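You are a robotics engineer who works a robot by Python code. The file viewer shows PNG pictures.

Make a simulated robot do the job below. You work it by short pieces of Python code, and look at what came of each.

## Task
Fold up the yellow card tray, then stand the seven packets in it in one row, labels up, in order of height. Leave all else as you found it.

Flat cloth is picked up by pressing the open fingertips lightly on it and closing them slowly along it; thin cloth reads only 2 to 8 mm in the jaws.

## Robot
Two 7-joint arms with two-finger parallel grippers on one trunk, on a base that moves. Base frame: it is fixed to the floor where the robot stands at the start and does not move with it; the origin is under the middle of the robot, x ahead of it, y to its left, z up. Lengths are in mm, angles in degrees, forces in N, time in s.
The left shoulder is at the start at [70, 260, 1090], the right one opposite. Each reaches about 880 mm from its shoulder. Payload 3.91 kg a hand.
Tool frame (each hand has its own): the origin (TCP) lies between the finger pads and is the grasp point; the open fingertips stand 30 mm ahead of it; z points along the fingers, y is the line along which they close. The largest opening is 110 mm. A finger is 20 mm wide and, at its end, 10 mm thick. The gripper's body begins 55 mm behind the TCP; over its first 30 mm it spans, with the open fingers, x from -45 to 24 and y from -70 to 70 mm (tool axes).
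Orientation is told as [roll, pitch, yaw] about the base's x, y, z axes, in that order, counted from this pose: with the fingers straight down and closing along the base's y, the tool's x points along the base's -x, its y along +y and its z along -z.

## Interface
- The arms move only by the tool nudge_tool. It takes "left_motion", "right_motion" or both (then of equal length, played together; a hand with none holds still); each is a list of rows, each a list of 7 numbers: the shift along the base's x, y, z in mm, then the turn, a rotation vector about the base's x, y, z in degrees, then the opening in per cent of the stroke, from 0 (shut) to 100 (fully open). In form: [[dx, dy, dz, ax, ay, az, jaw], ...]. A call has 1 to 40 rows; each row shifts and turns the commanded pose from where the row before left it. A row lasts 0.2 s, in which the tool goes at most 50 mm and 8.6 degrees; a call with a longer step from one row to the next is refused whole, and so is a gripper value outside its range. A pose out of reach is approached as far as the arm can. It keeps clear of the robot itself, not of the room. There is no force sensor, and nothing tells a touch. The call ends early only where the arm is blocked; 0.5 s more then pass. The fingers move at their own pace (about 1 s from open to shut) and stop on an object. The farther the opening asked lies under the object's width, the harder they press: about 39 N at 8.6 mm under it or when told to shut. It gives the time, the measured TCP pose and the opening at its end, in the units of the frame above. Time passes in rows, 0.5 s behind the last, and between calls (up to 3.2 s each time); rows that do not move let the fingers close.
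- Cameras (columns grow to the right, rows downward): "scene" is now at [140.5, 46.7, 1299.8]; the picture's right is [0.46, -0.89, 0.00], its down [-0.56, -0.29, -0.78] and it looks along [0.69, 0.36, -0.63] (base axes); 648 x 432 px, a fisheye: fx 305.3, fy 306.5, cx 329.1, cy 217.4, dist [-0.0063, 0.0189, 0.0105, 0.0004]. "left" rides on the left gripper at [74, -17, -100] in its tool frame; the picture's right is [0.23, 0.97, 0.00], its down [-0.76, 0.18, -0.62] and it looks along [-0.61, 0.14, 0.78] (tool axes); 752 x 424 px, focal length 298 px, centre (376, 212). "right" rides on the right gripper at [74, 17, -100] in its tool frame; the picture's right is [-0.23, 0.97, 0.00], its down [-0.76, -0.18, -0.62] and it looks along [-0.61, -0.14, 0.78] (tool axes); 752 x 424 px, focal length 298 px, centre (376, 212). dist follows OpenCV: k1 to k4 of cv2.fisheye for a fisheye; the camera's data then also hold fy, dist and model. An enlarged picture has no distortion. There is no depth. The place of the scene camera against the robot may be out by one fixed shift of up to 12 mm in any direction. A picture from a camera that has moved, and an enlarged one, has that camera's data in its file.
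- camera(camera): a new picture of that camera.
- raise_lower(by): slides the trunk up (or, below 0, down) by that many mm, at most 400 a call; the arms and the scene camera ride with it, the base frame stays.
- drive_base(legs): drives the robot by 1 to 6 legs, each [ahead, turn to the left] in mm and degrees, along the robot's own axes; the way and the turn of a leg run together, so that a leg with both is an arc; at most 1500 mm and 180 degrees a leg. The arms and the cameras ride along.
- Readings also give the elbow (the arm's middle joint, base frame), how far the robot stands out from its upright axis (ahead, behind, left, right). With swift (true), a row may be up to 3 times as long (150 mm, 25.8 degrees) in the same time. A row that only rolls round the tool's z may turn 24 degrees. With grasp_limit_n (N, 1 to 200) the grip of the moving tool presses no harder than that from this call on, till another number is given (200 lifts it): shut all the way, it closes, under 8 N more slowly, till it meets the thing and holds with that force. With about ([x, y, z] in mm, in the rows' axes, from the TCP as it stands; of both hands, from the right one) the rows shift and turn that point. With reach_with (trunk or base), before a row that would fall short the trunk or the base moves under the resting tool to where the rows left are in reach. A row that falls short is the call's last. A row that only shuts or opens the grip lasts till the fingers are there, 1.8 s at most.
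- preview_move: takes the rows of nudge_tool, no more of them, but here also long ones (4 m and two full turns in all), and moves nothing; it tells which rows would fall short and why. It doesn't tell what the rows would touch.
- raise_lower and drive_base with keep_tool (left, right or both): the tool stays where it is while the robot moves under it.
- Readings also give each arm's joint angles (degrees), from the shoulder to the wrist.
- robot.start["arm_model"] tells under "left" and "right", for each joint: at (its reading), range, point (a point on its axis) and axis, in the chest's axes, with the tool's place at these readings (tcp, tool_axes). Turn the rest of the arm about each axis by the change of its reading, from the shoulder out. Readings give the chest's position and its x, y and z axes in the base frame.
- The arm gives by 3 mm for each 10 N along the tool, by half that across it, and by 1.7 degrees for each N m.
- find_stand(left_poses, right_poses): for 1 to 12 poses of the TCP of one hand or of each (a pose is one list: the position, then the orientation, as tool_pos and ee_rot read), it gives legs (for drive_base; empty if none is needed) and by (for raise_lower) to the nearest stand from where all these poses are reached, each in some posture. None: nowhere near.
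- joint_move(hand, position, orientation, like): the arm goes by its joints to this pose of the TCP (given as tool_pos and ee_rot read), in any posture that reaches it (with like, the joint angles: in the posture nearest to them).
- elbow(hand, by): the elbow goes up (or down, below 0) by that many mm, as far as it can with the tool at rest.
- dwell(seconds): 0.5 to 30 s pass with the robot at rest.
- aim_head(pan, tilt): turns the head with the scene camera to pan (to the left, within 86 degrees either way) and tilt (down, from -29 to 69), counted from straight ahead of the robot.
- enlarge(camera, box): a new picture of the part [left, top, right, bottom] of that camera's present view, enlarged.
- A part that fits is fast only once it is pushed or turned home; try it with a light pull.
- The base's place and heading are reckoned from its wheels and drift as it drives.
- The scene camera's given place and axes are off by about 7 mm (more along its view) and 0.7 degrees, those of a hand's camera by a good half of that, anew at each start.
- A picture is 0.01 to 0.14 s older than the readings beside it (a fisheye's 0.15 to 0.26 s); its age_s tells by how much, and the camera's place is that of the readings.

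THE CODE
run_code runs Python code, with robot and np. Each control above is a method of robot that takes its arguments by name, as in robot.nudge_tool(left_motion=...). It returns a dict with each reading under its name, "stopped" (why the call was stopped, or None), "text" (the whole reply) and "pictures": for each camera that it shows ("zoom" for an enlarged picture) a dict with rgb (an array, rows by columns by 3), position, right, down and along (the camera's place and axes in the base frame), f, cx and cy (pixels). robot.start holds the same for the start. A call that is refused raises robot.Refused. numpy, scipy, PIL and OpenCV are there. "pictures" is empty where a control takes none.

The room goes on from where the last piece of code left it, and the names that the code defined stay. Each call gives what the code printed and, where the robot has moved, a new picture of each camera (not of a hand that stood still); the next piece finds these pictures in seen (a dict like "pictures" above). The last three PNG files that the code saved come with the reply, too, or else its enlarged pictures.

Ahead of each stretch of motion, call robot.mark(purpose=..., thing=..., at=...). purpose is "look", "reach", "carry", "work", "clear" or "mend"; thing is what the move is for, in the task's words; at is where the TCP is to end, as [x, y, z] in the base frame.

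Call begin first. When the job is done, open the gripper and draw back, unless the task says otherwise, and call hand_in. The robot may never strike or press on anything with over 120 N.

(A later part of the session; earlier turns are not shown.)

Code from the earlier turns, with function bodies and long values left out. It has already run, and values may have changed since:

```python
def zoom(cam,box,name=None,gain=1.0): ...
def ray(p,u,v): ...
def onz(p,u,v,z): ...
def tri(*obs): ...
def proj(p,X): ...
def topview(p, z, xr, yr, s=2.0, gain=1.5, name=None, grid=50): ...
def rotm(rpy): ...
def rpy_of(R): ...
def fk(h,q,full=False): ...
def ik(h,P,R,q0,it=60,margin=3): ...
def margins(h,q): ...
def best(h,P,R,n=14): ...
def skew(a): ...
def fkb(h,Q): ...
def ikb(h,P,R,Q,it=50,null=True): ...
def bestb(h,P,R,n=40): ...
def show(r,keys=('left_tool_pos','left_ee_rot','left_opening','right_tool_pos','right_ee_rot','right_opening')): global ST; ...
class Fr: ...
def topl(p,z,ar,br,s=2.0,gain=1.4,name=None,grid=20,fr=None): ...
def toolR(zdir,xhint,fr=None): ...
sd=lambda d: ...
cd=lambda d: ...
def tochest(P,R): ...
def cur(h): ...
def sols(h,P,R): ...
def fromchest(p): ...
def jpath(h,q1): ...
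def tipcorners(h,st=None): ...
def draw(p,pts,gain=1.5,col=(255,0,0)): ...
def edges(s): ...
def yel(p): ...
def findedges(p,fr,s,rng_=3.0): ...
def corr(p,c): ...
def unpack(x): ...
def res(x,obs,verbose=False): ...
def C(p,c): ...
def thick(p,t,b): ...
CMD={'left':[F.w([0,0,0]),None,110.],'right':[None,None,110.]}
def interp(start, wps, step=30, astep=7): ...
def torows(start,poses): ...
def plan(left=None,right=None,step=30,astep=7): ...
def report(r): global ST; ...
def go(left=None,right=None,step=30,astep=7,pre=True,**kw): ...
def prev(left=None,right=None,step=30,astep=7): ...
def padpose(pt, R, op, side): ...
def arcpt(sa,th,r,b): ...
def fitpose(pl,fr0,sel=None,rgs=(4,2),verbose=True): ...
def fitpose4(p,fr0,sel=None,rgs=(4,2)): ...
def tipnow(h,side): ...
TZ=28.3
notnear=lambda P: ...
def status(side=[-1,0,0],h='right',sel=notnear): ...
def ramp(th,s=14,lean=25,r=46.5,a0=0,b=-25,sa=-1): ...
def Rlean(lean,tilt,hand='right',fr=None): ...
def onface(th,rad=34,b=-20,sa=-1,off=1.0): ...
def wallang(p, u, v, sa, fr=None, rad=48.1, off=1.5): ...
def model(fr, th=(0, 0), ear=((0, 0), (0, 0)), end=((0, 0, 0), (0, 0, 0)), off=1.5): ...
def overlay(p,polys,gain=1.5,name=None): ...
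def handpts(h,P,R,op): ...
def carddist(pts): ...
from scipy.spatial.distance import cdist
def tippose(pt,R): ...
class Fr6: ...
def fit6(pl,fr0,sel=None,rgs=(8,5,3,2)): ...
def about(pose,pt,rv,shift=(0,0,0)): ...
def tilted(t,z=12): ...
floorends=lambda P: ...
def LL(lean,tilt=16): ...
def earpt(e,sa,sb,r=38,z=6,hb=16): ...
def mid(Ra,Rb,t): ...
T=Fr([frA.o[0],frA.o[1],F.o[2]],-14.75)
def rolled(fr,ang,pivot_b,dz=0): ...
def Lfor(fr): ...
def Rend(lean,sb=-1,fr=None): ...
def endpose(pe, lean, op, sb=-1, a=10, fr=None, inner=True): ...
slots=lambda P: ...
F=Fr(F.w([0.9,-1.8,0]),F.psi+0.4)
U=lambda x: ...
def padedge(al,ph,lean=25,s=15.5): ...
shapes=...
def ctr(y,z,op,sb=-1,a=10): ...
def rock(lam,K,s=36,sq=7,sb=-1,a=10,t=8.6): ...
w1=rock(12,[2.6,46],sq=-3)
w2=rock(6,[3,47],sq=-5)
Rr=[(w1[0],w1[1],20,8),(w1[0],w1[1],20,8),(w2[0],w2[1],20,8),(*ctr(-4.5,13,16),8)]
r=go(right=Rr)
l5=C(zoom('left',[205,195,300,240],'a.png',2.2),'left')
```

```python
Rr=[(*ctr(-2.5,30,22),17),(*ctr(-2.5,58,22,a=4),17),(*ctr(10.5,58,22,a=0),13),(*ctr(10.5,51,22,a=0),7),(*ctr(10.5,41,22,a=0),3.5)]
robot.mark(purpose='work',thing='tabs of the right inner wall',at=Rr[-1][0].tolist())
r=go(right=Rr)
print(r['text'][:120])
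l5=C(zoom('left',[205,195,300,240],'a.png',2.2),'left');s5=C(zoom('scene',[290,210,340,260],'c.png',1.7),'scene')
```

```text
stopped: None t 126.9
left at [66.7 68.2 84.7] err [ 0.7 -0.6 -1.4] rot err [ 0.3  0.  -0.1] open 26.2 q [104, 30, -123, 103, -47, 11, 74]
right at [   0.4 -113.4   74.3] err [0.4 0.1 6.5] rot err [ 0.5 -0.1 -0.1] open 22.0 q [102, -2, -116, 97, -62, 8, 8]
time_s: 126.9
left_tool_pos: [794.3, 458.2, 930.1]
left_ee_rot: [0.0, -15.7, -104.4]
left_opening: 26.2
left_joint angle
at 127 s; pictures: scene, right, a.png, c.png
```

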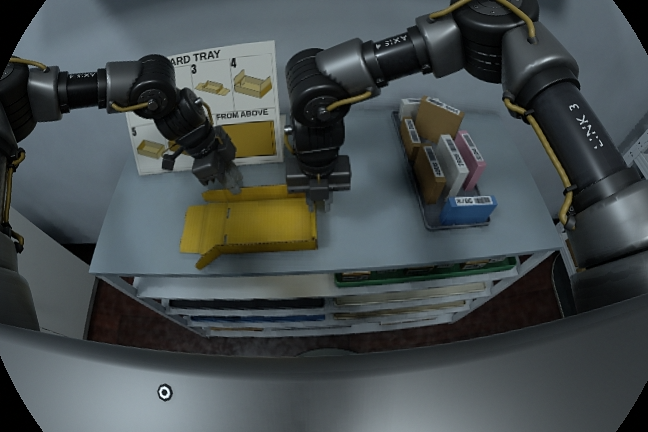

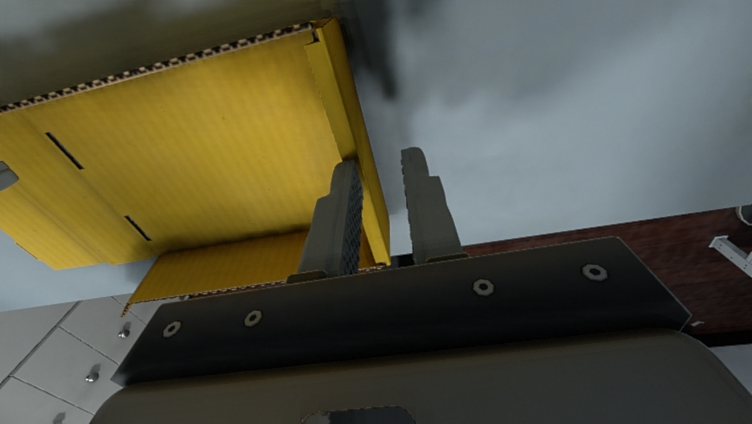

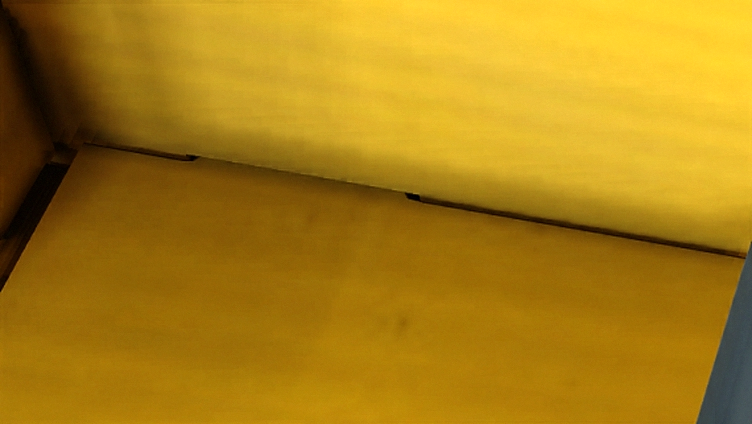

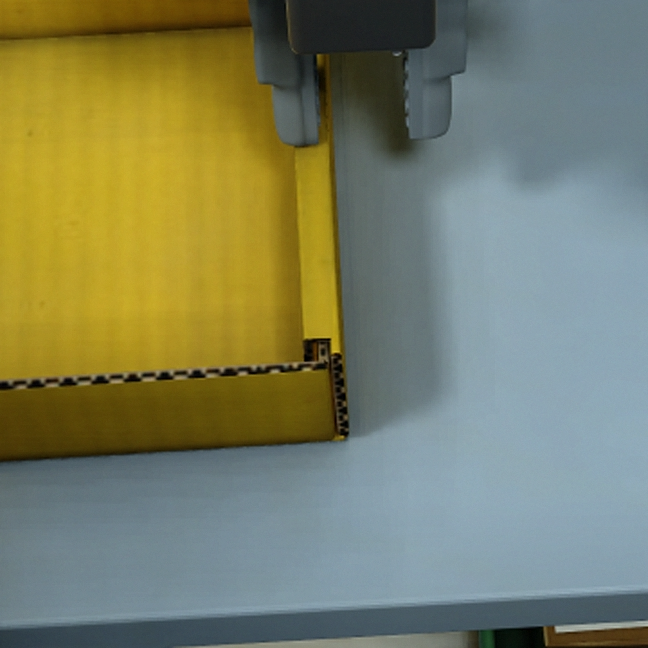

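```python
s5=C(zoom('scene',[175,150,400,290]),'scene');l5=C(zoom('left',[0,0,600,300]),'left');r5=C(zoom('right',[0,0,752,424]),'right')
leftpart=lambda P:abs(P[0])<66 and P[1]>0
g=fit6([s5,l5,r5],F,leftpart,(4,2))
overlay(r5,model(g,(90,90),((90,-40),(90,-10)),((90,90,90),(0,0,0))),1.5,'b.png');overlay(s5,model(g,(90,90),((90,-40),(90,-10)),((90,90,90),(0,0,0))),1.5,'a.png');
RE=Rend(0,1)
def wrist(h,P,R):
    o=bestb(h,*tochest(P,R))[0][1];pt=fkb(h,o[None])[3][0];return F.l(fromchest(pt[4])),F.l(fromchest(pt[5]))
print(wrist('right',*ctr(-2,2,0)[:2]),wrist('left',tippose(earpt(166,1,1),RE),RE),wrist('left',tippose(earpt(166,-1,1),RE),RE))
print(carddist(handpts('left',tippose(earpt(-26,1,1),RE),RE,0)))
```

```text
n 64 med 0.44 shift [-0.86  0.73 -4.29] rot [ 1.8  -0.13 -0.25]
(array([   3.55, -101.44,  296.15]), array([  10.05, -101.03,  218.82])) (array([ 41.06,  66.4 , 301.86]), array([ 43.07,  66.75, 224.32])) (array([-32.79,  65.74, 301.19]), array([-43.11,  66.75, 224.32]))
45.93090655671755
at 127 s; pictures: b.png, a.png
```

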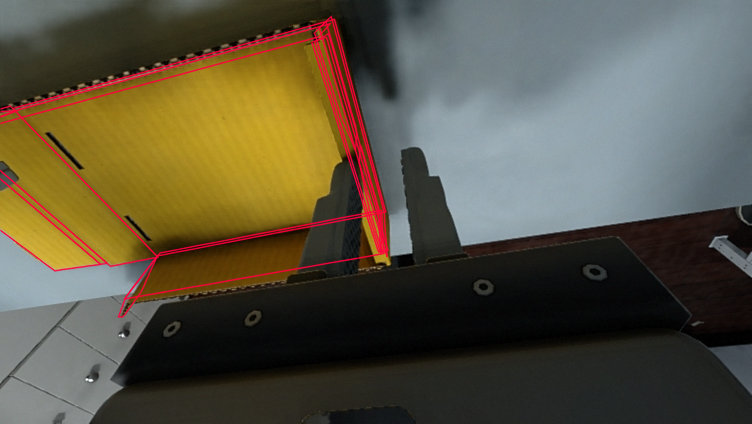

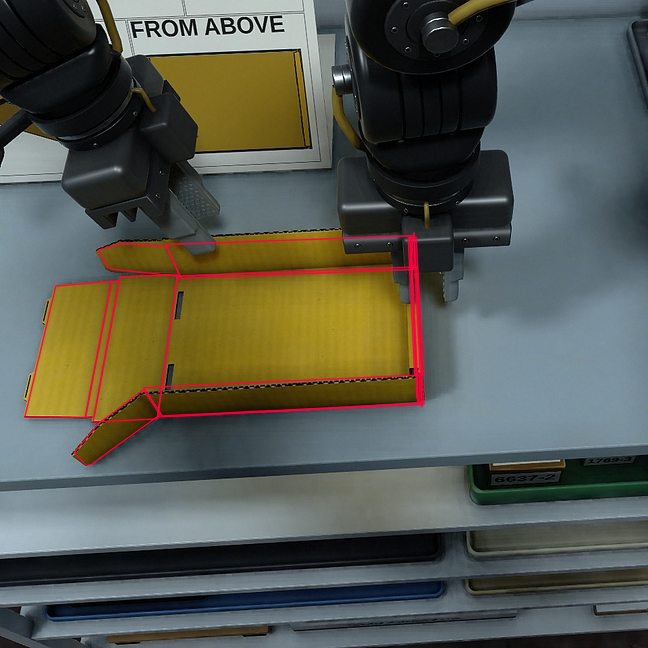

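```python
fr=fitpose([s5,l5],F,leftpart)
Rr=[(*ctr(10.5,55,22,a=0),8),(*ctr(-2.2,55,22,a=0),13),(*ctr(-2.2,30,22,a=0),25),(*ctr(-2.2,4.5,20,a=0),13),ctr(-2.2,4.5,0,a=0),(*ctr(-2.2,-4.5,0,a=0),5)]
robot.mark(purpose='reach',thing='right end of the yellow card tray',at=Rr[-1][0].tolist())
r=go(right=Rr)
p0=earpt(-60,-1,1,z=7);Rc=CMD['left'][1]
A=[(tippose([-20,90,66],mid(Rc,RE,.5)),mid(Rc,RE,.5),0,25),(tippose([p0[0]-2,p0[1],58],RE),RE,0,25),(tippose(p0,RE),RE,0,18)]
B=[(tippose(earpt(e,-1,1,z=7),RE),RE,0,18) for e in (-42,-24,-6,12,30,48,66,84,102,120,136,150,160,166)]
print([round(cdist(handpts('left',*(w[0],RE,0)),handpts('right',*cur('right'),9)).min()) for w in B])
prev(A+B,None,astep=8.5)
robot.mark(purpose='reach',thing='near left ear of the yellow card tray',at=A[-1][0].tolist())
r=go(left=A,astep=8.5)
s5=C(zoom('scene',[175,150,400,290]),'scene');l5=C(zoom('left',[0,0,752,424]),'left')
M=model(F,(90,90),((90,-40),(90,-10)),((90,90,90),(0,0,0)));overlay(l5,M,1.5,'b.png');overlay(s5,M,1.5,'a.png');
```

```text
n 39 med 0.4 shift [-1.23  1.11  0.  ] dpsi -0.59
stopped: None t 129.6
left at [67.  68.4 84.6] err [ 1.  -0.5 -1.5] rot err [ 0.3  0.  -0.1] open 26.2 q [104, 30, -123, 103, -47, 11, 74]
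right at [   3.3 -101.5   29.4] err [ 3.3 -0.7  7.1] rot err [ 0.1  0.1 -0.2] open 8.5 q [97, -6, -120, 92, -59, 6, 6]
[96, 102, 104, 105, 104, 101, 95, 84, 72, 60, 48, 39, 33, 29]
29 rows
every row is in reach
stopped: None t 133.6
left at [-108.4   99.9   37.3] err [ 0.8 -2.1  2. ] rot err [0.1 0.  0.2] open 0.0 q [99, 26, -126, 135, -61, -16, 14]
right at [   3.2 -101.4   29.4] err [ 3.2 -0.6  7.1] rot err [ 0.1 -0.  -0.2] open 8.5 q [97, -6, -120, 92, -59, 6, 6]
at 134 s; pictures: scene, right, left, b.png, a.png
```

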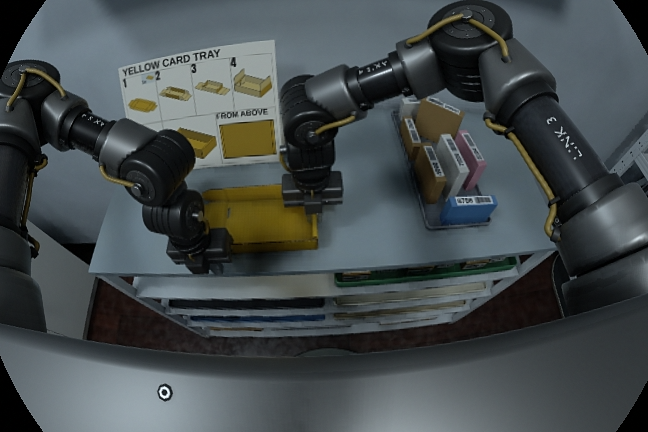

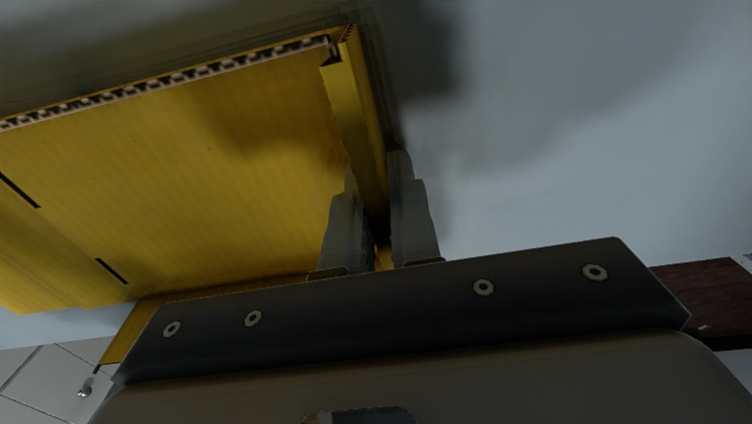

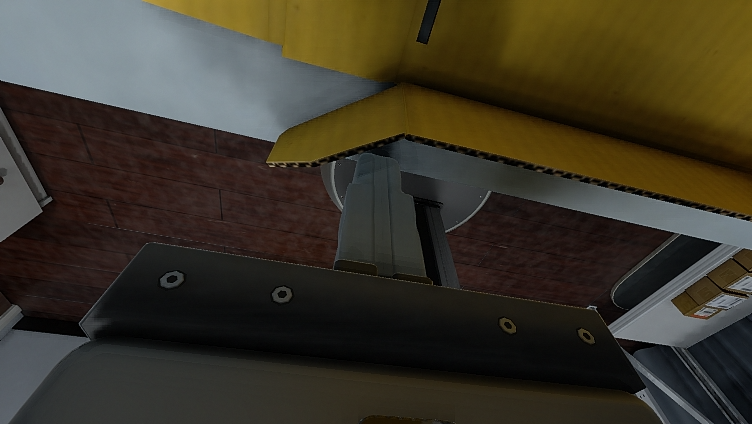

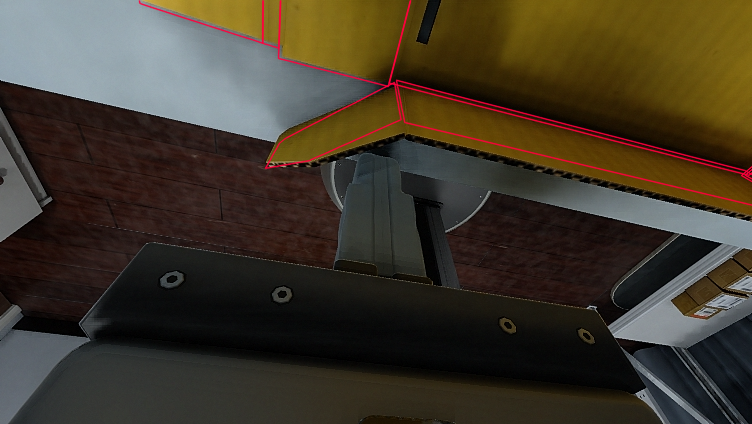

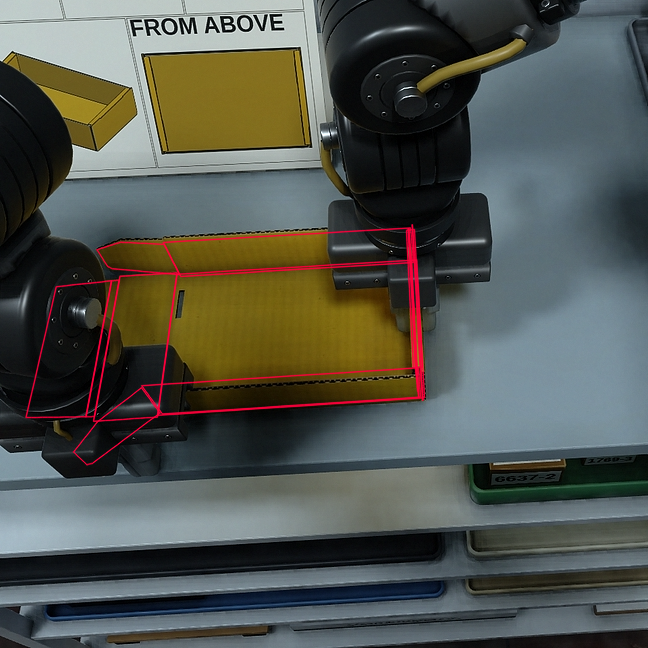

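```python
B=[(tippose(earpt(e,-1,1,z=5.5),RE),RE,0,18) for e in (-42,-24,-6,12,30,48,66,84,102,120,136,150,161,168,168)]
Bk=[(tippose(earpt(e,-1,1,z=z),RE),RE,0,18) for e,z in ((145,6),(122,6),(100,8),(80,14))]+[(tippose([-20,135,38],RE),RE,0,25),(tippose([20,140,58],RE),RE,0,25),(tippose([72,138,58],RE),RE,0,30)]
p0=earpt(-28,1,1)
Bk+=[(tippose([p0[0],p0[1],50],RE),RE,0,25),(tippose(p0,RE),RE,0,18)]
prev(B+Bk)
robot.mark(purpose='work',thing='near left ear of the yellow card tray',at=B[-1][0].tolist())
r=go(left=B+Bk)
s5=C(zoom('scene',[175,150,400,290]),'scene')
M=model(F,(84,84),((90,80),(90,-10)),((90,90,90),(0,0,0)));overlay(s5,M,1.5,'a.png');
```

```text
32 rows
every row is in reach
stopped: None t 140.4
left at [ 98.6 122.4  35. ] err [-0.9 -3.1  0.7] rot err [0.1 0.1 0.2] open 0.0 q [98, 25, -123, 90, -60, 8, -24]
right at [   3.  -101.4   29.3] err [ 3.  -0.6  7. ] rot err [ 0.1 -0.1 -0.2] open 8.5 q [97, -6, -120, 92, -59, 6, 7]
at 140 s; pictures: scene, left, a.png
```

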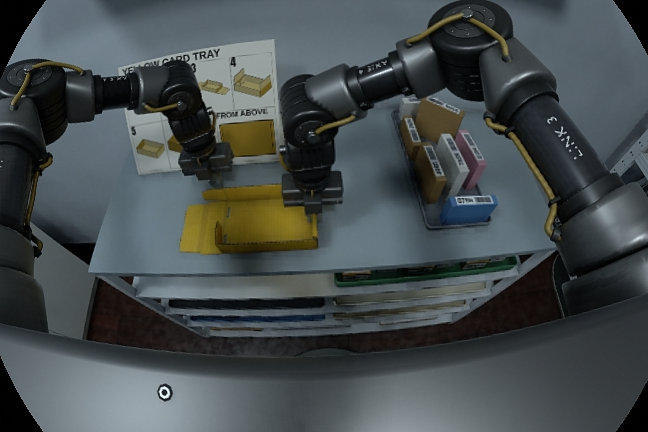

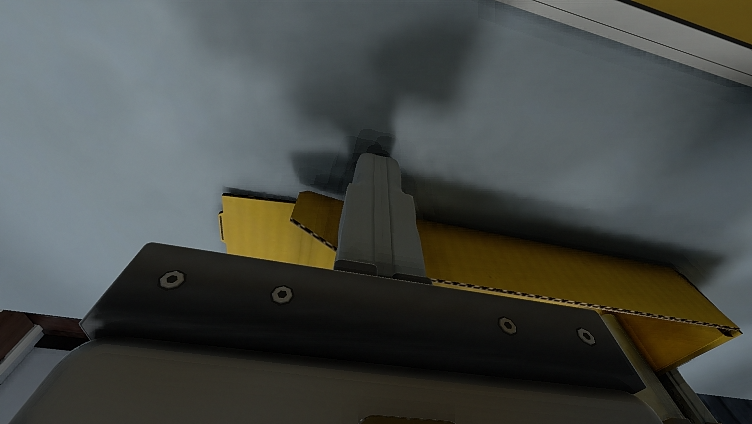

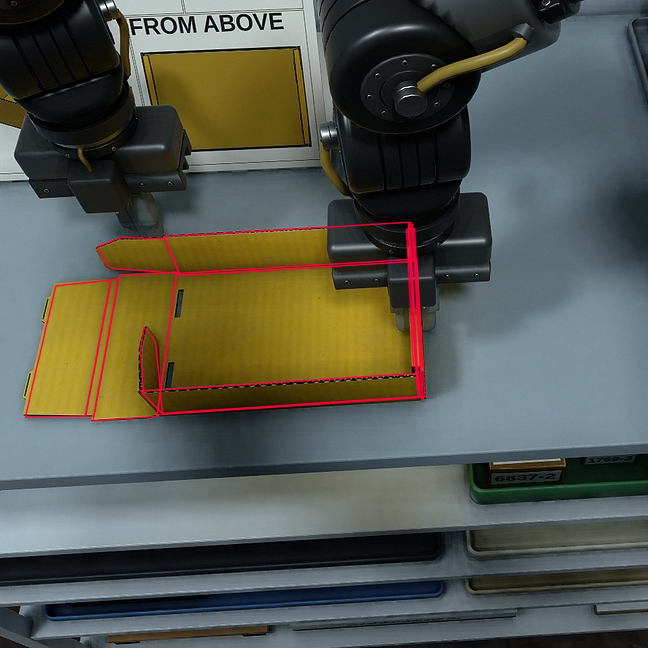

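```python
B=[(tippose(earpt(e,1,1,z=6),RE),RE,0,18) for e in (-8,10,29,48,66,84,102,120,136,150,161,168,168)]
Bk=[(tippose(earpt(e,1,1,z=z),RE),RE,0,18) for e,z in ((145,6),(122,6),(100,8),(80,15))]+[(tippose([22,142,40],RE),RE,0,25)]
print([round(cdist(handpts('left',*(w[0],RE,0)),handpts('right',*cur('right'),9)).min()) for w in B])
w=endpose([119,14],25,0,1,0)
Rm=mid(RE,w[1],.5)
App=[(tippose([12,180,64],Rm),Rm,0,24),(w[0]+[0,0,46],w[1],0,22),(w[0],w[1],0,14)]
prev(B+Bk+App)
robot.mark(purpose='work',thing='far left ear of the yellow card tray',at=B[-1][0].tolist())
r=go(left=B+Bk)
PR,_=cur('right');relP=F.l(PR);relP[0]=F.l(CMD['right'][0])[0]+1;relR=F.R.T@CMD['right'][1]
G2=rolled(F,5.4,-104.5,0.8)
Rr=[(F.w(relP+[0,0,.5]),None,0,4),(G2.w(relP),G2.R@relR,0,1)]
robot.mark(purpose='reach',thing='left end wall of the yellow card tray',at=App[-1][0].tolist())
r=go(App,Rr)
s5=C(zoom('scene',[160,150,385,290]),'scene');l5=C(zoom('left',[0,0,752,424]),'left')
g=fit6([s5,l5],G2,leftpart,(4,2));print(F.l(g.w([0,204,-3])))
M=model(G2,(84,84),((90,80),(90,80)),((90,90,90),(0,0,0)));overlay(l5,M,1.5,'b.png');overlay(s5,M,1.5,'a.png');
```

```text
[102, 103, 104, 101, 95, 84, 72, 60, 48, 38, 32, 30, 30]
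31 rows
every row is in reach
stopped: None t 145.2
left at [ 21.7 140.6  68.6] err [-0.3 -1.4  0.3] rot err [0.1 0.  0.2] open 0.0 q [103, 33, -122, 111, -63, 2, -13]
right at [   3.  -101.5   29.3] err [ 3.  -0.7  7. ] rot err [ 0.1 -0.2 -0.2] open 8.5 q [97, -6, -120, 92, -59, 6, 7]
stopped: None t 147.6
left at [  1.6 233.4  37.6] err [ 1.6 -0.5 -0.5] rot err [0.1 0.  0.1] open 0.0 q [98, 60, -123, 108, -45, 13, -42]
right at [   2.9 -105.    30.6] err [ 1.9 -0.5  0.4] rot err [-0.  -0.2 -0.2] open 8.5 q [96, -1, -118, 96, -56, 3, 6]
n 53 med 0.29 shift [-1.74 -1.88  9.5 ] rot [ 5.88 -0.01 -0.25]
[ -0.87 201.35  27.42]
at 148 s; pictures: scene, right, left, b.png, a.png
```

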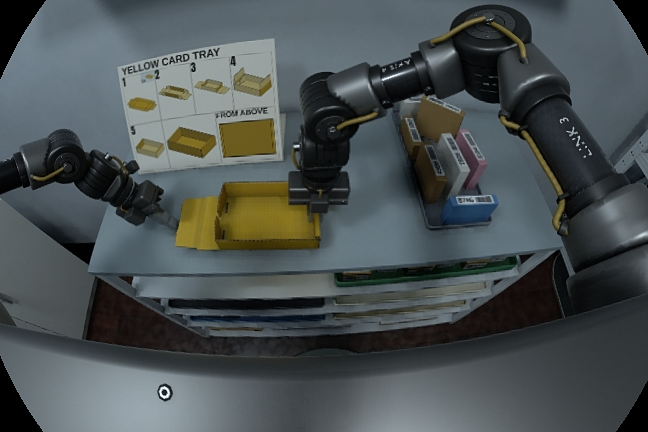

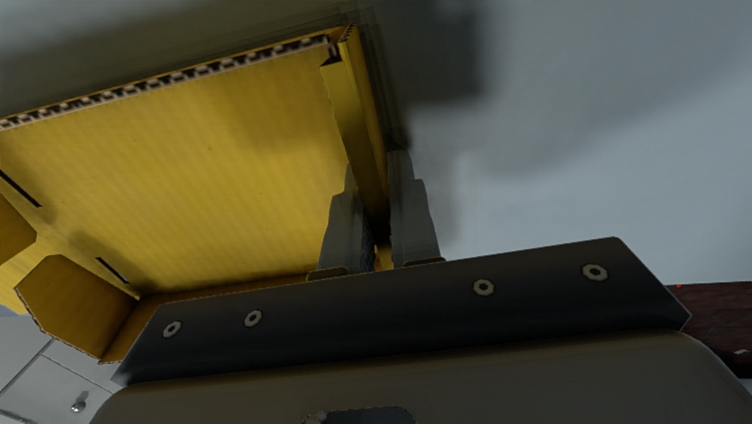

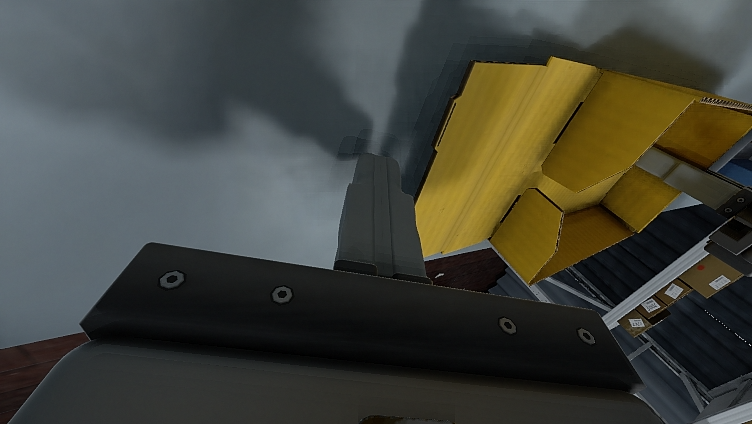

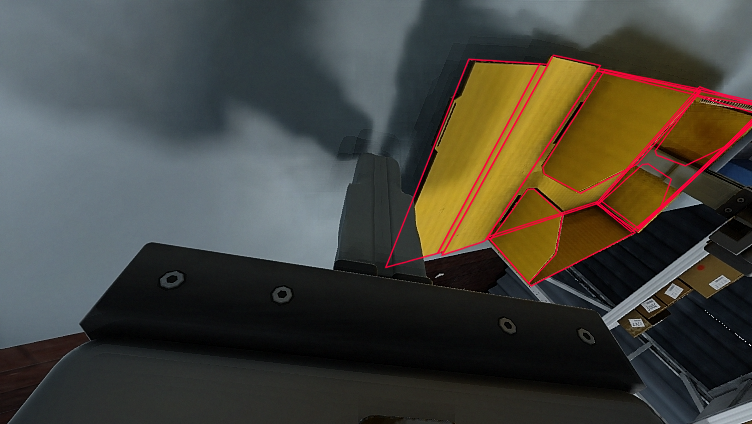

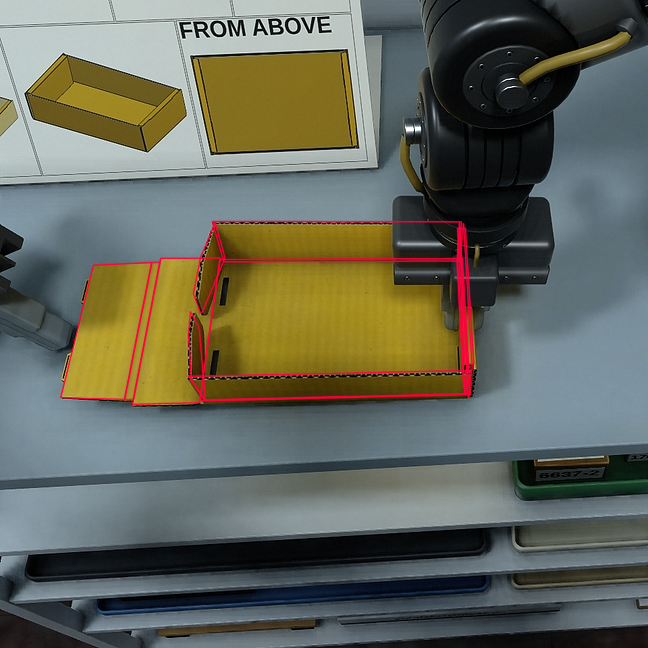

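```python
F=Fr(F.w([0,-0.8,0]),F.psi)
relP=relP+[0,0.8,0]
Rq=tuple(CMD['right'])
L=[(*endpose([108,10.5],25,0,1,0),6),(*endpose([102,10.5],25,0,1,0),4),(*endpose([99.8,10],25,0,1,0),.7)]
Rr=[Rq]*4+[(F.w(relP),F.R@relR,0,1.3),(F.w(relP+[0,0,-7]),F.R@relR,0,4)]
robot.mark(purpose='work',thing='left end wall of the yellow card tray',at=L[-1][0].tolist())
r=go(L,Rr,astep=2)
l5=C(zoom('left',[0,0,752,424]),'left');overlay(l5,model(F,(84,84),((90,80),(90,80)),((90,90,90),(11,5,5))),1.5,'a.png')
L=[(*endpose(padedge(al,ph),25,op,1,0),16) for al,ph,op in shapes]
prev(L)
robot.mark(purpose='work',thing='left end wall of the yellow card tray',at=L[-1][0].tolist())
r=go(L)
s5=C(zoom('scene',[160,150,385,290]),'scene');l5=C(zoom('left',[0,0,752,424]),'left')
M=model(F,(84,84),((90,90),(90,90)),((90,90,90),(90,29,29)));overlay(l5,M,1.5,'b.png');overlay(s5,M,1.5,'c.png');
```

```text
stopped: None t 149.5
left at [ -0.  214.9  34.9] err [-0.   0.2  0.8] rot err [ 0.2 -0.1  0.3] open 0.0 q [96, 58, -122, 109, -44, 11, -39]
right at [   3.6 -101.3   30.7] err [ 2.6 -0.7  8.4] rot err [ 0.2 -0.2 -0. ] open 8.4 q [97, -5, -119, 92, -60, 6, 6]
14 rows
every row is in reach
stopped: None t 152.7
left at [  0.8 115.5  81.8] err [0.8 1.3 0.3] rot err [ 0.1 -0.2  0.2] open 47.4 q [98, 48, -116, 117, -47, 5, -22]
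right at [   3.7 -101.4   30.7] err [ 2.7 -0.7  8.4] rot err [ 0.2 -0.2 -0.1] open 8.5 q [97, -5, -120, 92, -60, 6, 6]
at 153 s; pictures: scene, right, left, a.png, b.png, c.png
```

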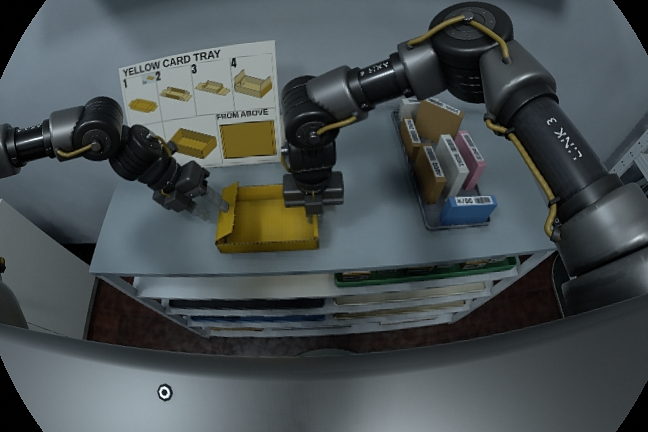

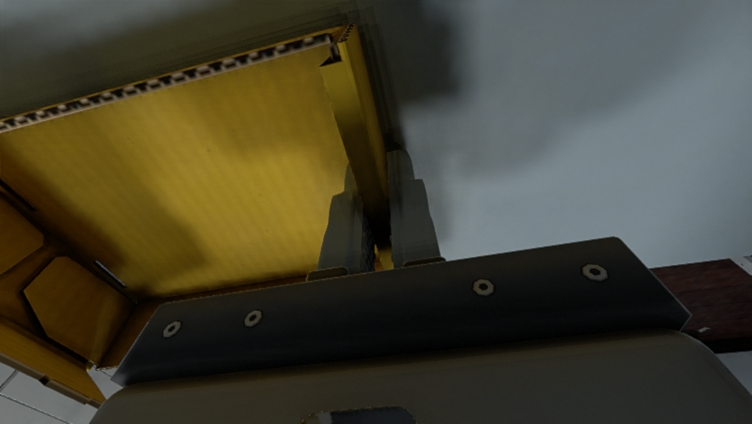

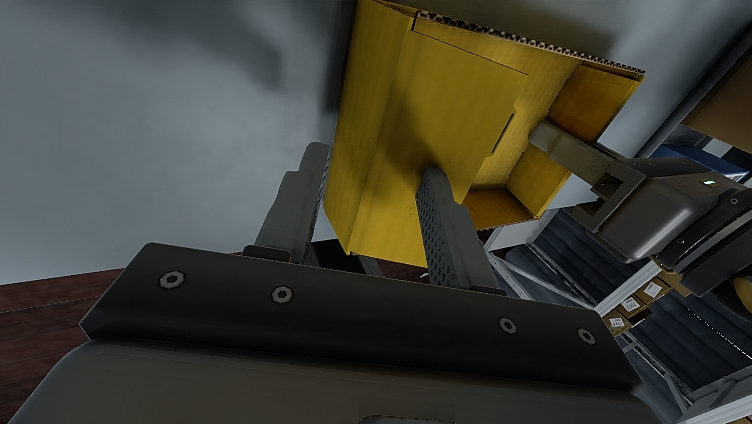

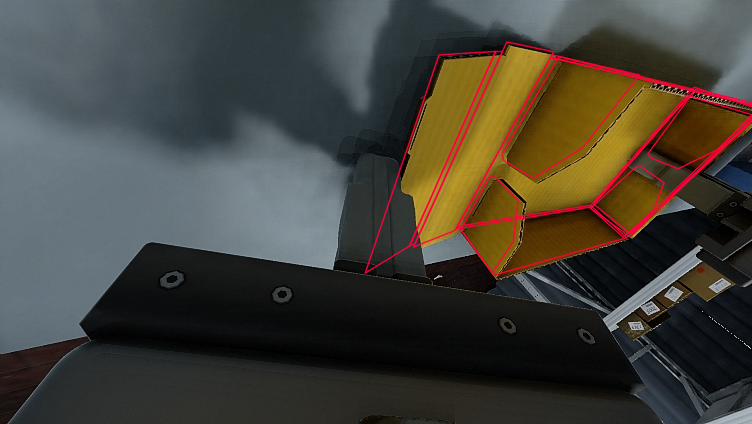

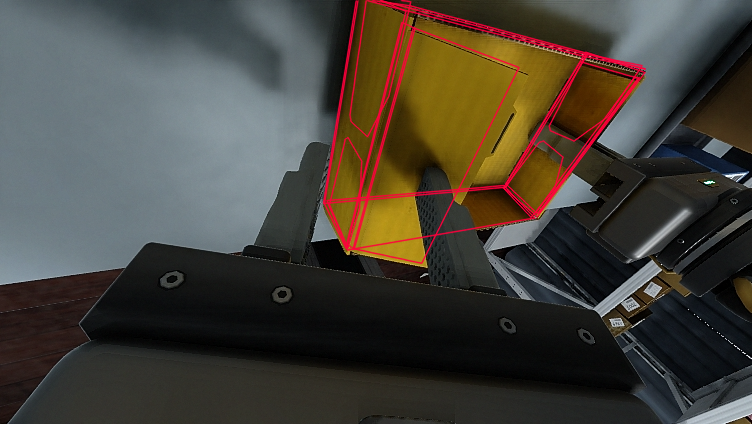

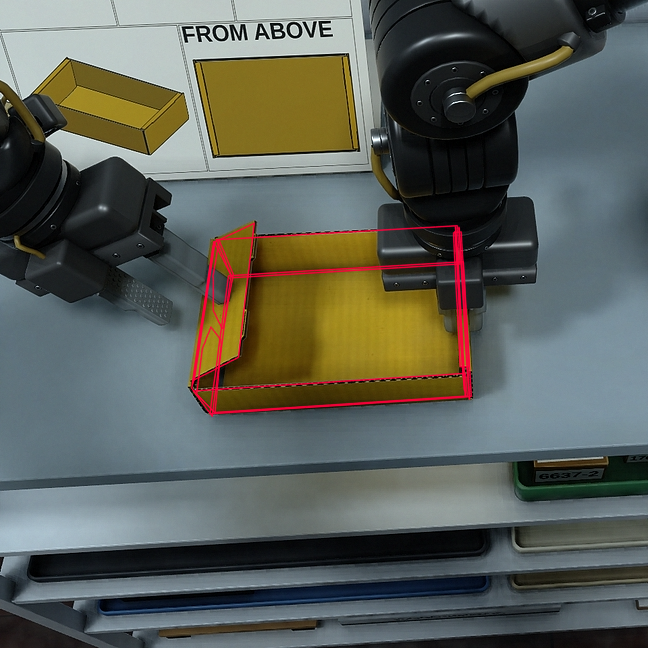

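```python
L=[(*endpose(padedge(91,ph)+[-1,0],25,op,1,0),16) for ph,op in ((36,48),(43,44),(49,39))]
L+=[(*endpose([1.5,zo],l,op,1,0,inner=False),7) for zo,l,op in ((36,25,34),(33,20,34),(29,14,34),(24,8,34),(19,3,30.5),(14,0,30.5))]
prev(L)
print([round(cdist(handpts('left',*w[:3]),handpts('right',*cur('right'),9)).min()) for w in L])
robot.mark(purpose='work',thing='left inner wall of the yellow card tray',at=L[-1][0].tolist())
r=go(L)
s5=C(zoom('scene',[160,150,385,290]),'scene');l5=C(zoom('left',[150,0,620,300]),'left')
M=model(F,(88,88),((90,90),(90,90)),((90,90,90),(90,73,73)));overlay(l5,M,1.5,'b.png');overlay(s5,M,1.5,'c.png');
```

```text
9 rows
every row is in reach
[102, 98, 95, 93, 84, 73, 62, 57, 52]
stopped: None t 155.1
left at [ 0.8 87.4 42.4] err [ 0.8 -1.9  1.6] rot err [-0.  -0.4 -0. ] open 31.3 q [100, 25, -122, 113, -61, -2, -4]
right at [   3.6 -101.3   30.7] err [ 2.6 -0.7  8.4] rot err [ 0.1 -0.2 -0.1] open 8.5 q [97, -5, -119, 92, -60, 6, 6]
at 155 s; pictures: scene, left, b.png, c.png
```

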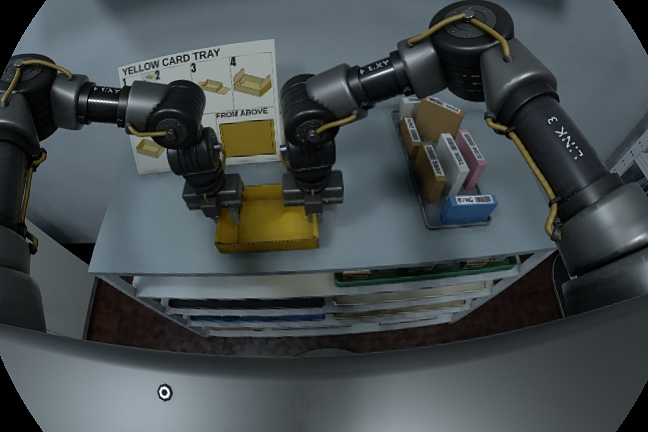

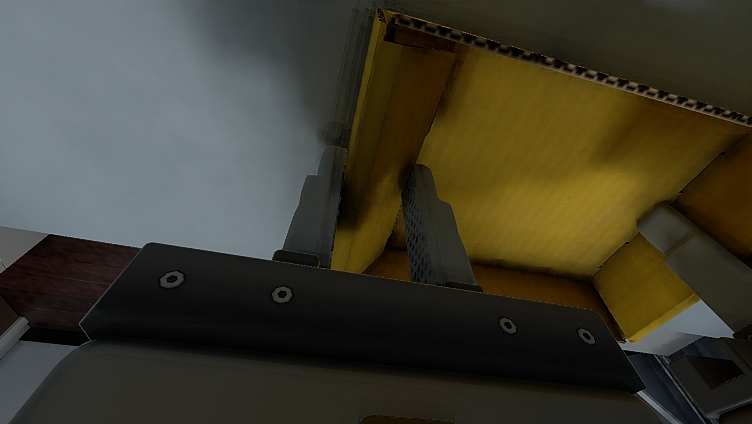

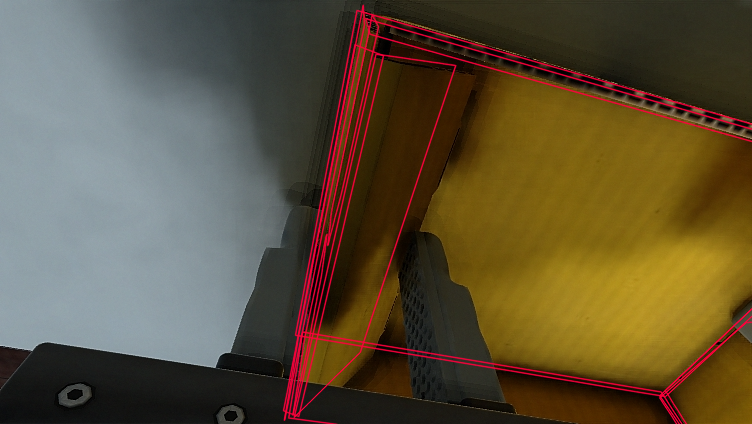

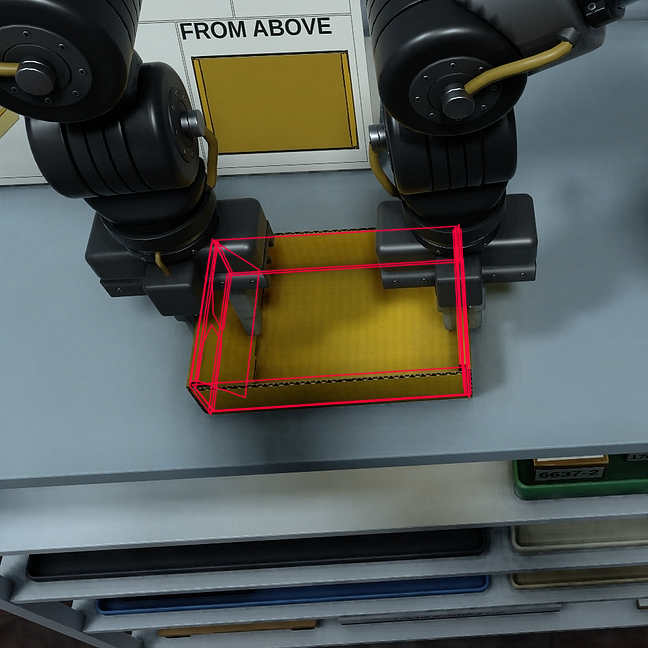

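```python
L=[]
for y,z,op in ((-11,12.3,25),(-8.4,11,20),(-5.8,10,15),(-3.4,9.5,10)): L+=[ctr(y,z,op,1,0)]*2
L+=[ctr(-3.4,9.5,0,1,0),(*ctr(-3.4,5,0,1,0),2.5)]
robot.mark(purpose='work',thing='left inner wall of the yellow card tray',at=L[-1][0].tolist())
r=go(L)
zoom('right',[0,170,150,310],'a.png',2.5)
yc=F.l(cur('left')[0])[1]-103;zt=F.l(cur('left')[0])[2]-TZ+1.5;print(yc,zt)
L=[(*rock(l,[-3.4+4.3,5+48.7-zt],48.7-zt,7,1,0),5) for l in (2.5,5,7.5,10,12.5,14)]
print([round(cdist(handpts('left',*w[:3]),handpts('right',*cur('right'),9)).min()) for w in L]);prev(L)
```

```text
stopped: None t 158.2
left at [ 0.7 98.5 39.8] err [ 0.7 -1.1  8. ] rot err [-0.1 -0.3  0. ] open 8.4 q [100, 27, -122, 113, -61, -3, -6]
right at [   3.5 -101.9   30.5] err [ 2.5 -1.2  8.2] rot err [ 0.2 -0.4 -0.1] open 8.5 q [97, -5, -119, 92, -60, 6, 6]
-4.5169812306466355 13.035097527881536
[56, 51, 47, 43, 39, 35]
6 rows
every row is in reach
at 158 s; pictures: scene, left, a.png
```

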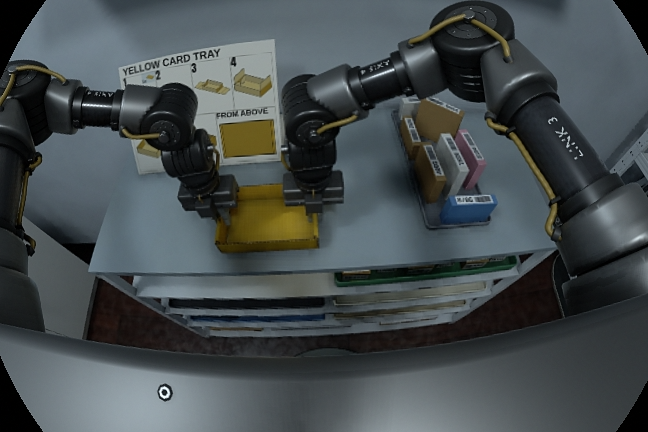

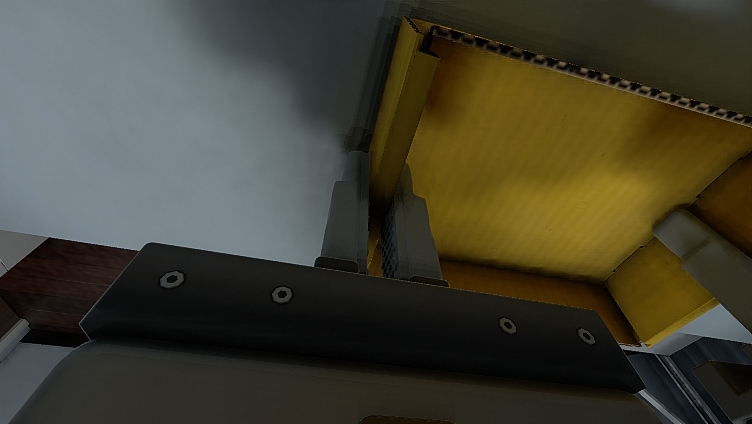

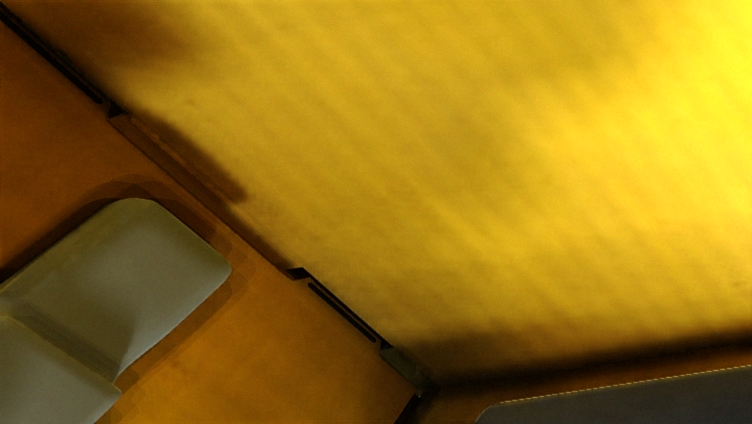

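```python
robot.mark(purpose='work',thing='tabs of the left inner wall',at=L[-1][0].tolist())
r=go(L)
zoom('right',[0,170,150,310],'a.png',2.5)
w1=rock(12,[1.0,46],36,-3,1,0);w2=rock(6,[1.4,47],36,-5,1,0)
L=[(w1[0],w1[1],20,8),(w1[0],w1[1],20,8),(w2[0],w2[1],20,8),(*ctr(-6,14,16,1,0),8)]
r=go(L)
zoom('right',[0,170,150,310],'b.png',2.5);
```

```text
stopped: None t 159.7
left at [ 0.3 95.6 37.4] err [ 0.3 -1.5  7.6] rot err [-1.6 -0.4 -0.1] open 15.8 q [100, 16, -124, 110, -70, -2, 2]
right at [   3.5 -101.8   30.5] err [ 2.5 -1.1  8.2] rot err [ 0.1 -0.4 -0.1] open 8.5 q [97, -5, -119, 92, -60, 6, 6]
stopped: None t 161.7
left at [ 1.1 97.2 40. ] err [ 1.1  0.2 -0.8] rot err [ 0.2 -0.  -0.2] open 15.8 q [99, 26, -122, 113, -61, -3, -6]
right at [   3.5 -101.8   30.4] err [ 2.5 -1.1  8.1] rot err [ 0.1 -0.4 -0. ] open 8.5 q [97, -6, -120, 92, -60, 5, 6]
at 162 s; pictures: scene, left, a.png, b.png
```

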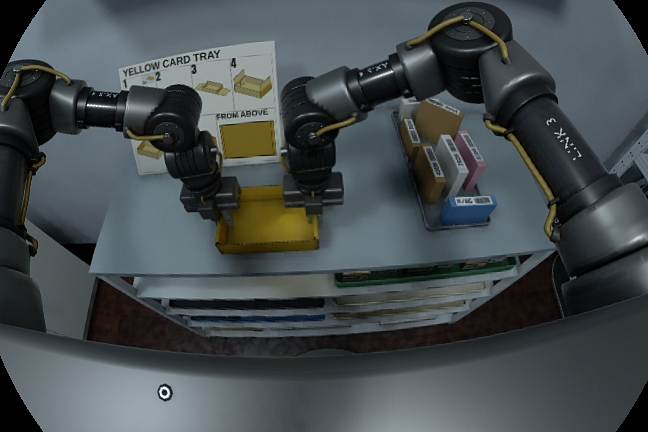

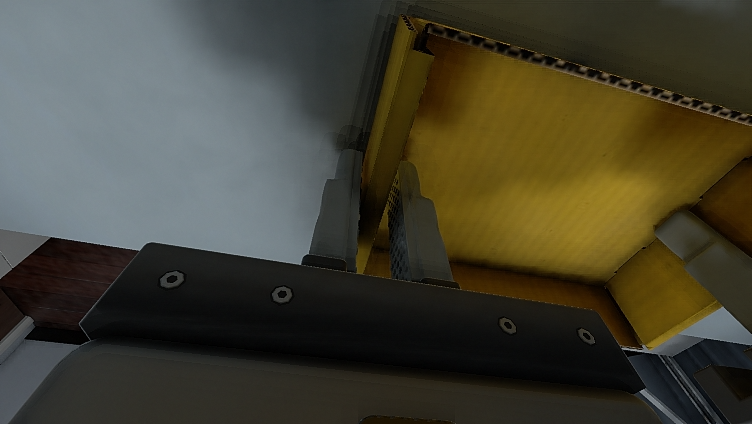

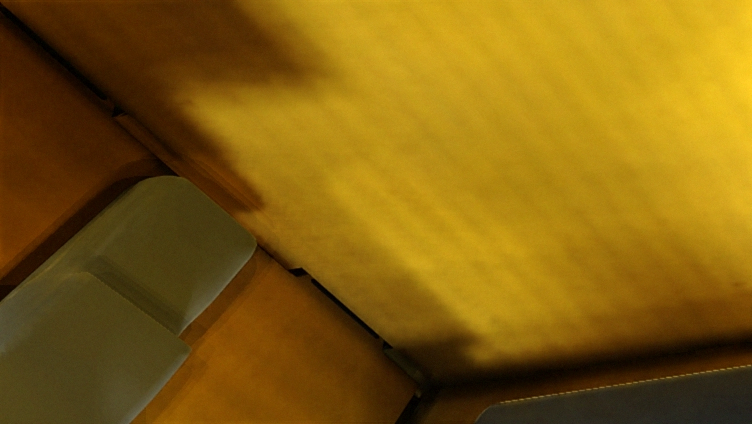

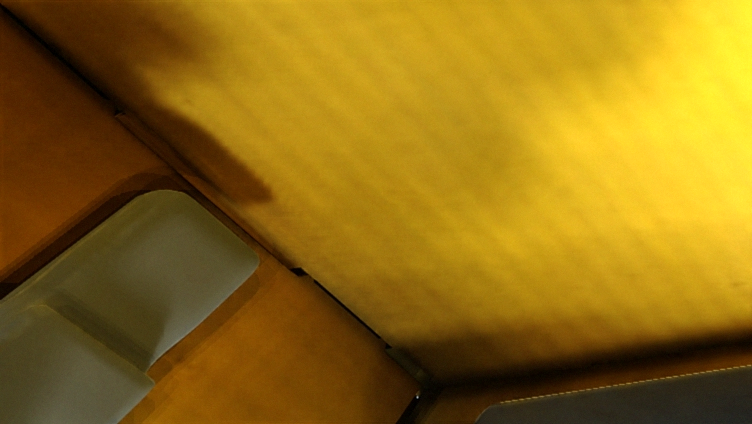

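```python
L=[(*ctr(-4,30,22,1,0),17),(*ctr(-4,58,22,1,0),17),(*ctr(8.5,58,22,1,0),13),(*ctr(8.5,51,22,1,0),7),(*ctr(8.5,40.5,22,1,0),3.5),ctr(8.5,40.5,22,1,0)]
robot.mark(purpose='work',thing='tabs of the left inner wall',at=L[-1][0].tolist())
r=go(L)
zoom('right',[0,170,150,310],'a.png',2.5)
L=[(*ctr(9,60,22,1,0),12),(*ctr(20,85,22,1,0),20)]
robot.mark(purpose='clear',thing='yellow card tray',at=L[-1][0].tolist())
r=go(L)
zoom('right',[0,170,150,310],'b.png',2.5)
lp=C(robot.camera(camera='left')['pictures']['left'],'left');uv=proj(lp,F.w([[-62,-95,0],[62,-95,0]]));print(uv)
zoom('left',[float(uv[:,0].min()-10),float(uv[:,1].min()-10),float(uv[:,0].max()+10),float(uv[:,1].max()+10)],'c.png',2.2);
```

```text
stopped: None t 163.6
left at [  1.2 108.9  74.6] err [ 1.2 -2.6  7.3] rot err [-0.2 -0.3 -0.4] open 21.1 q [103, 30, -120, 116, -63, 0, -6]
right at [   3.5 -101.8   30.4] err [ 2.5 -1.1  8.1] rot err [ 0.2 -0.4 -0. ] open 8.5 q [96, -6, -120, 92, -59, 5, 6]
stopped: None t 165.0
left at [ -0.8 121.3 111.4] err [-0.8 -1.7 -0.4] rot err [ 0.1 -0.  -0.1] open 21.6 q [109, 32, -120, 119, -65, 4, -5]
right at [   3.5 -101.7   30.4] err [ 2.5 -1.   8.1] rot err [ 0.1 -0.4 -0. ] open 8.5 q [97, -5, -119, 92, -60, 5, 6]
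[[577.31 225.28]
 [689.8   97.38]]
at 165 s; pictures: scene, left, a.png, b.png, c.png
```

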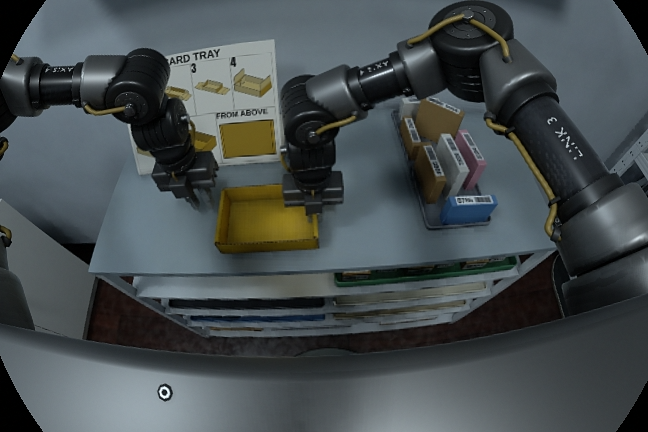

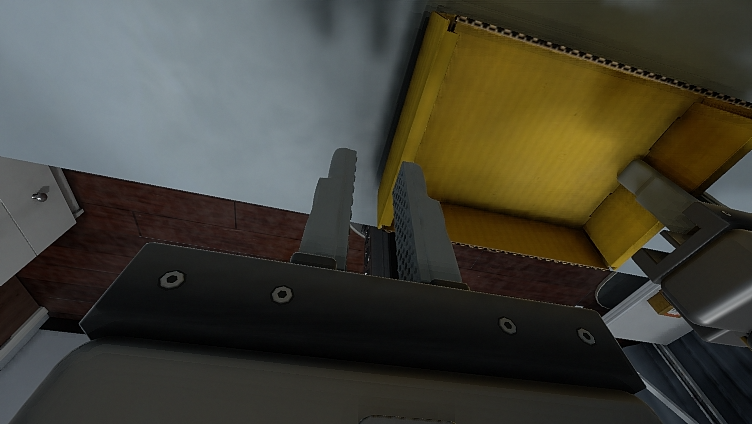

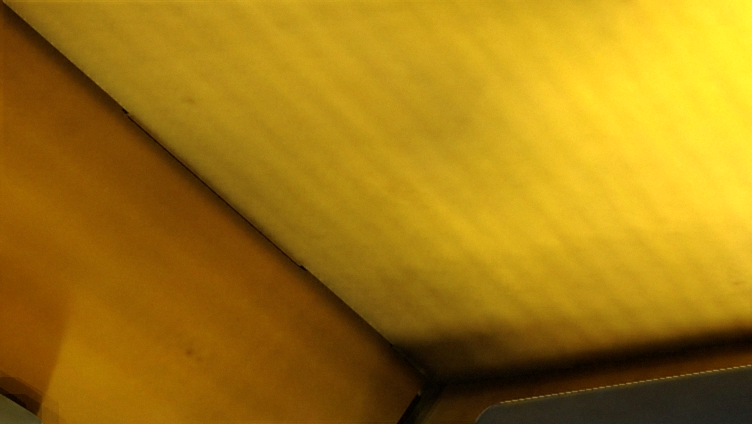

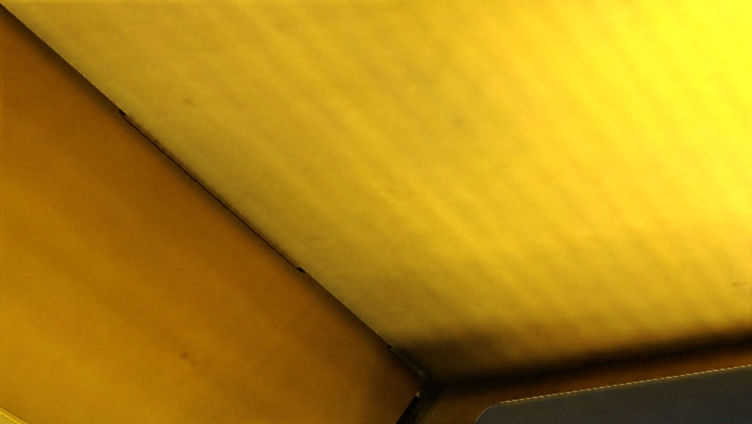

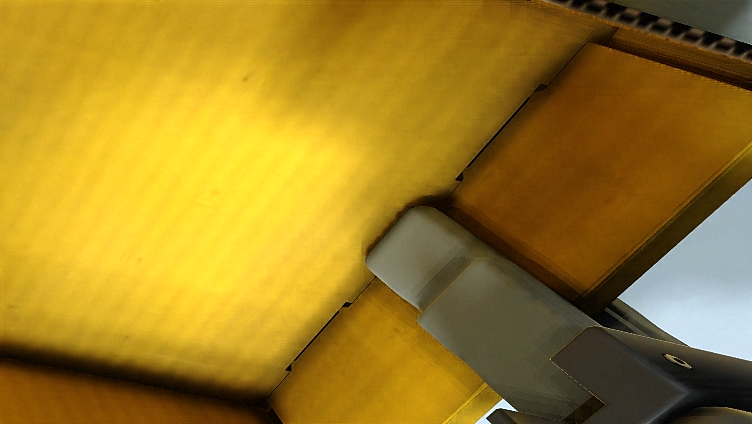

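```python
pA=C(zoom('scene',[392,90,472,170],'a.png',1.9),'scene')
pB=C(zoom('scene',[408,125,492,209],'b.png',1.9),'scene')
pC=C(zoom('scene',[420,165,505,240],'c.png',1.9),'scene')
print(pA['f'],pB['f'],pC['f'],T.l(pA['position']))
```

```text
1970.7 1866.6 1854.8 [-377.46  -32.91  564.11]
at 165 s; pictures: a.png, b.png, c.png
```

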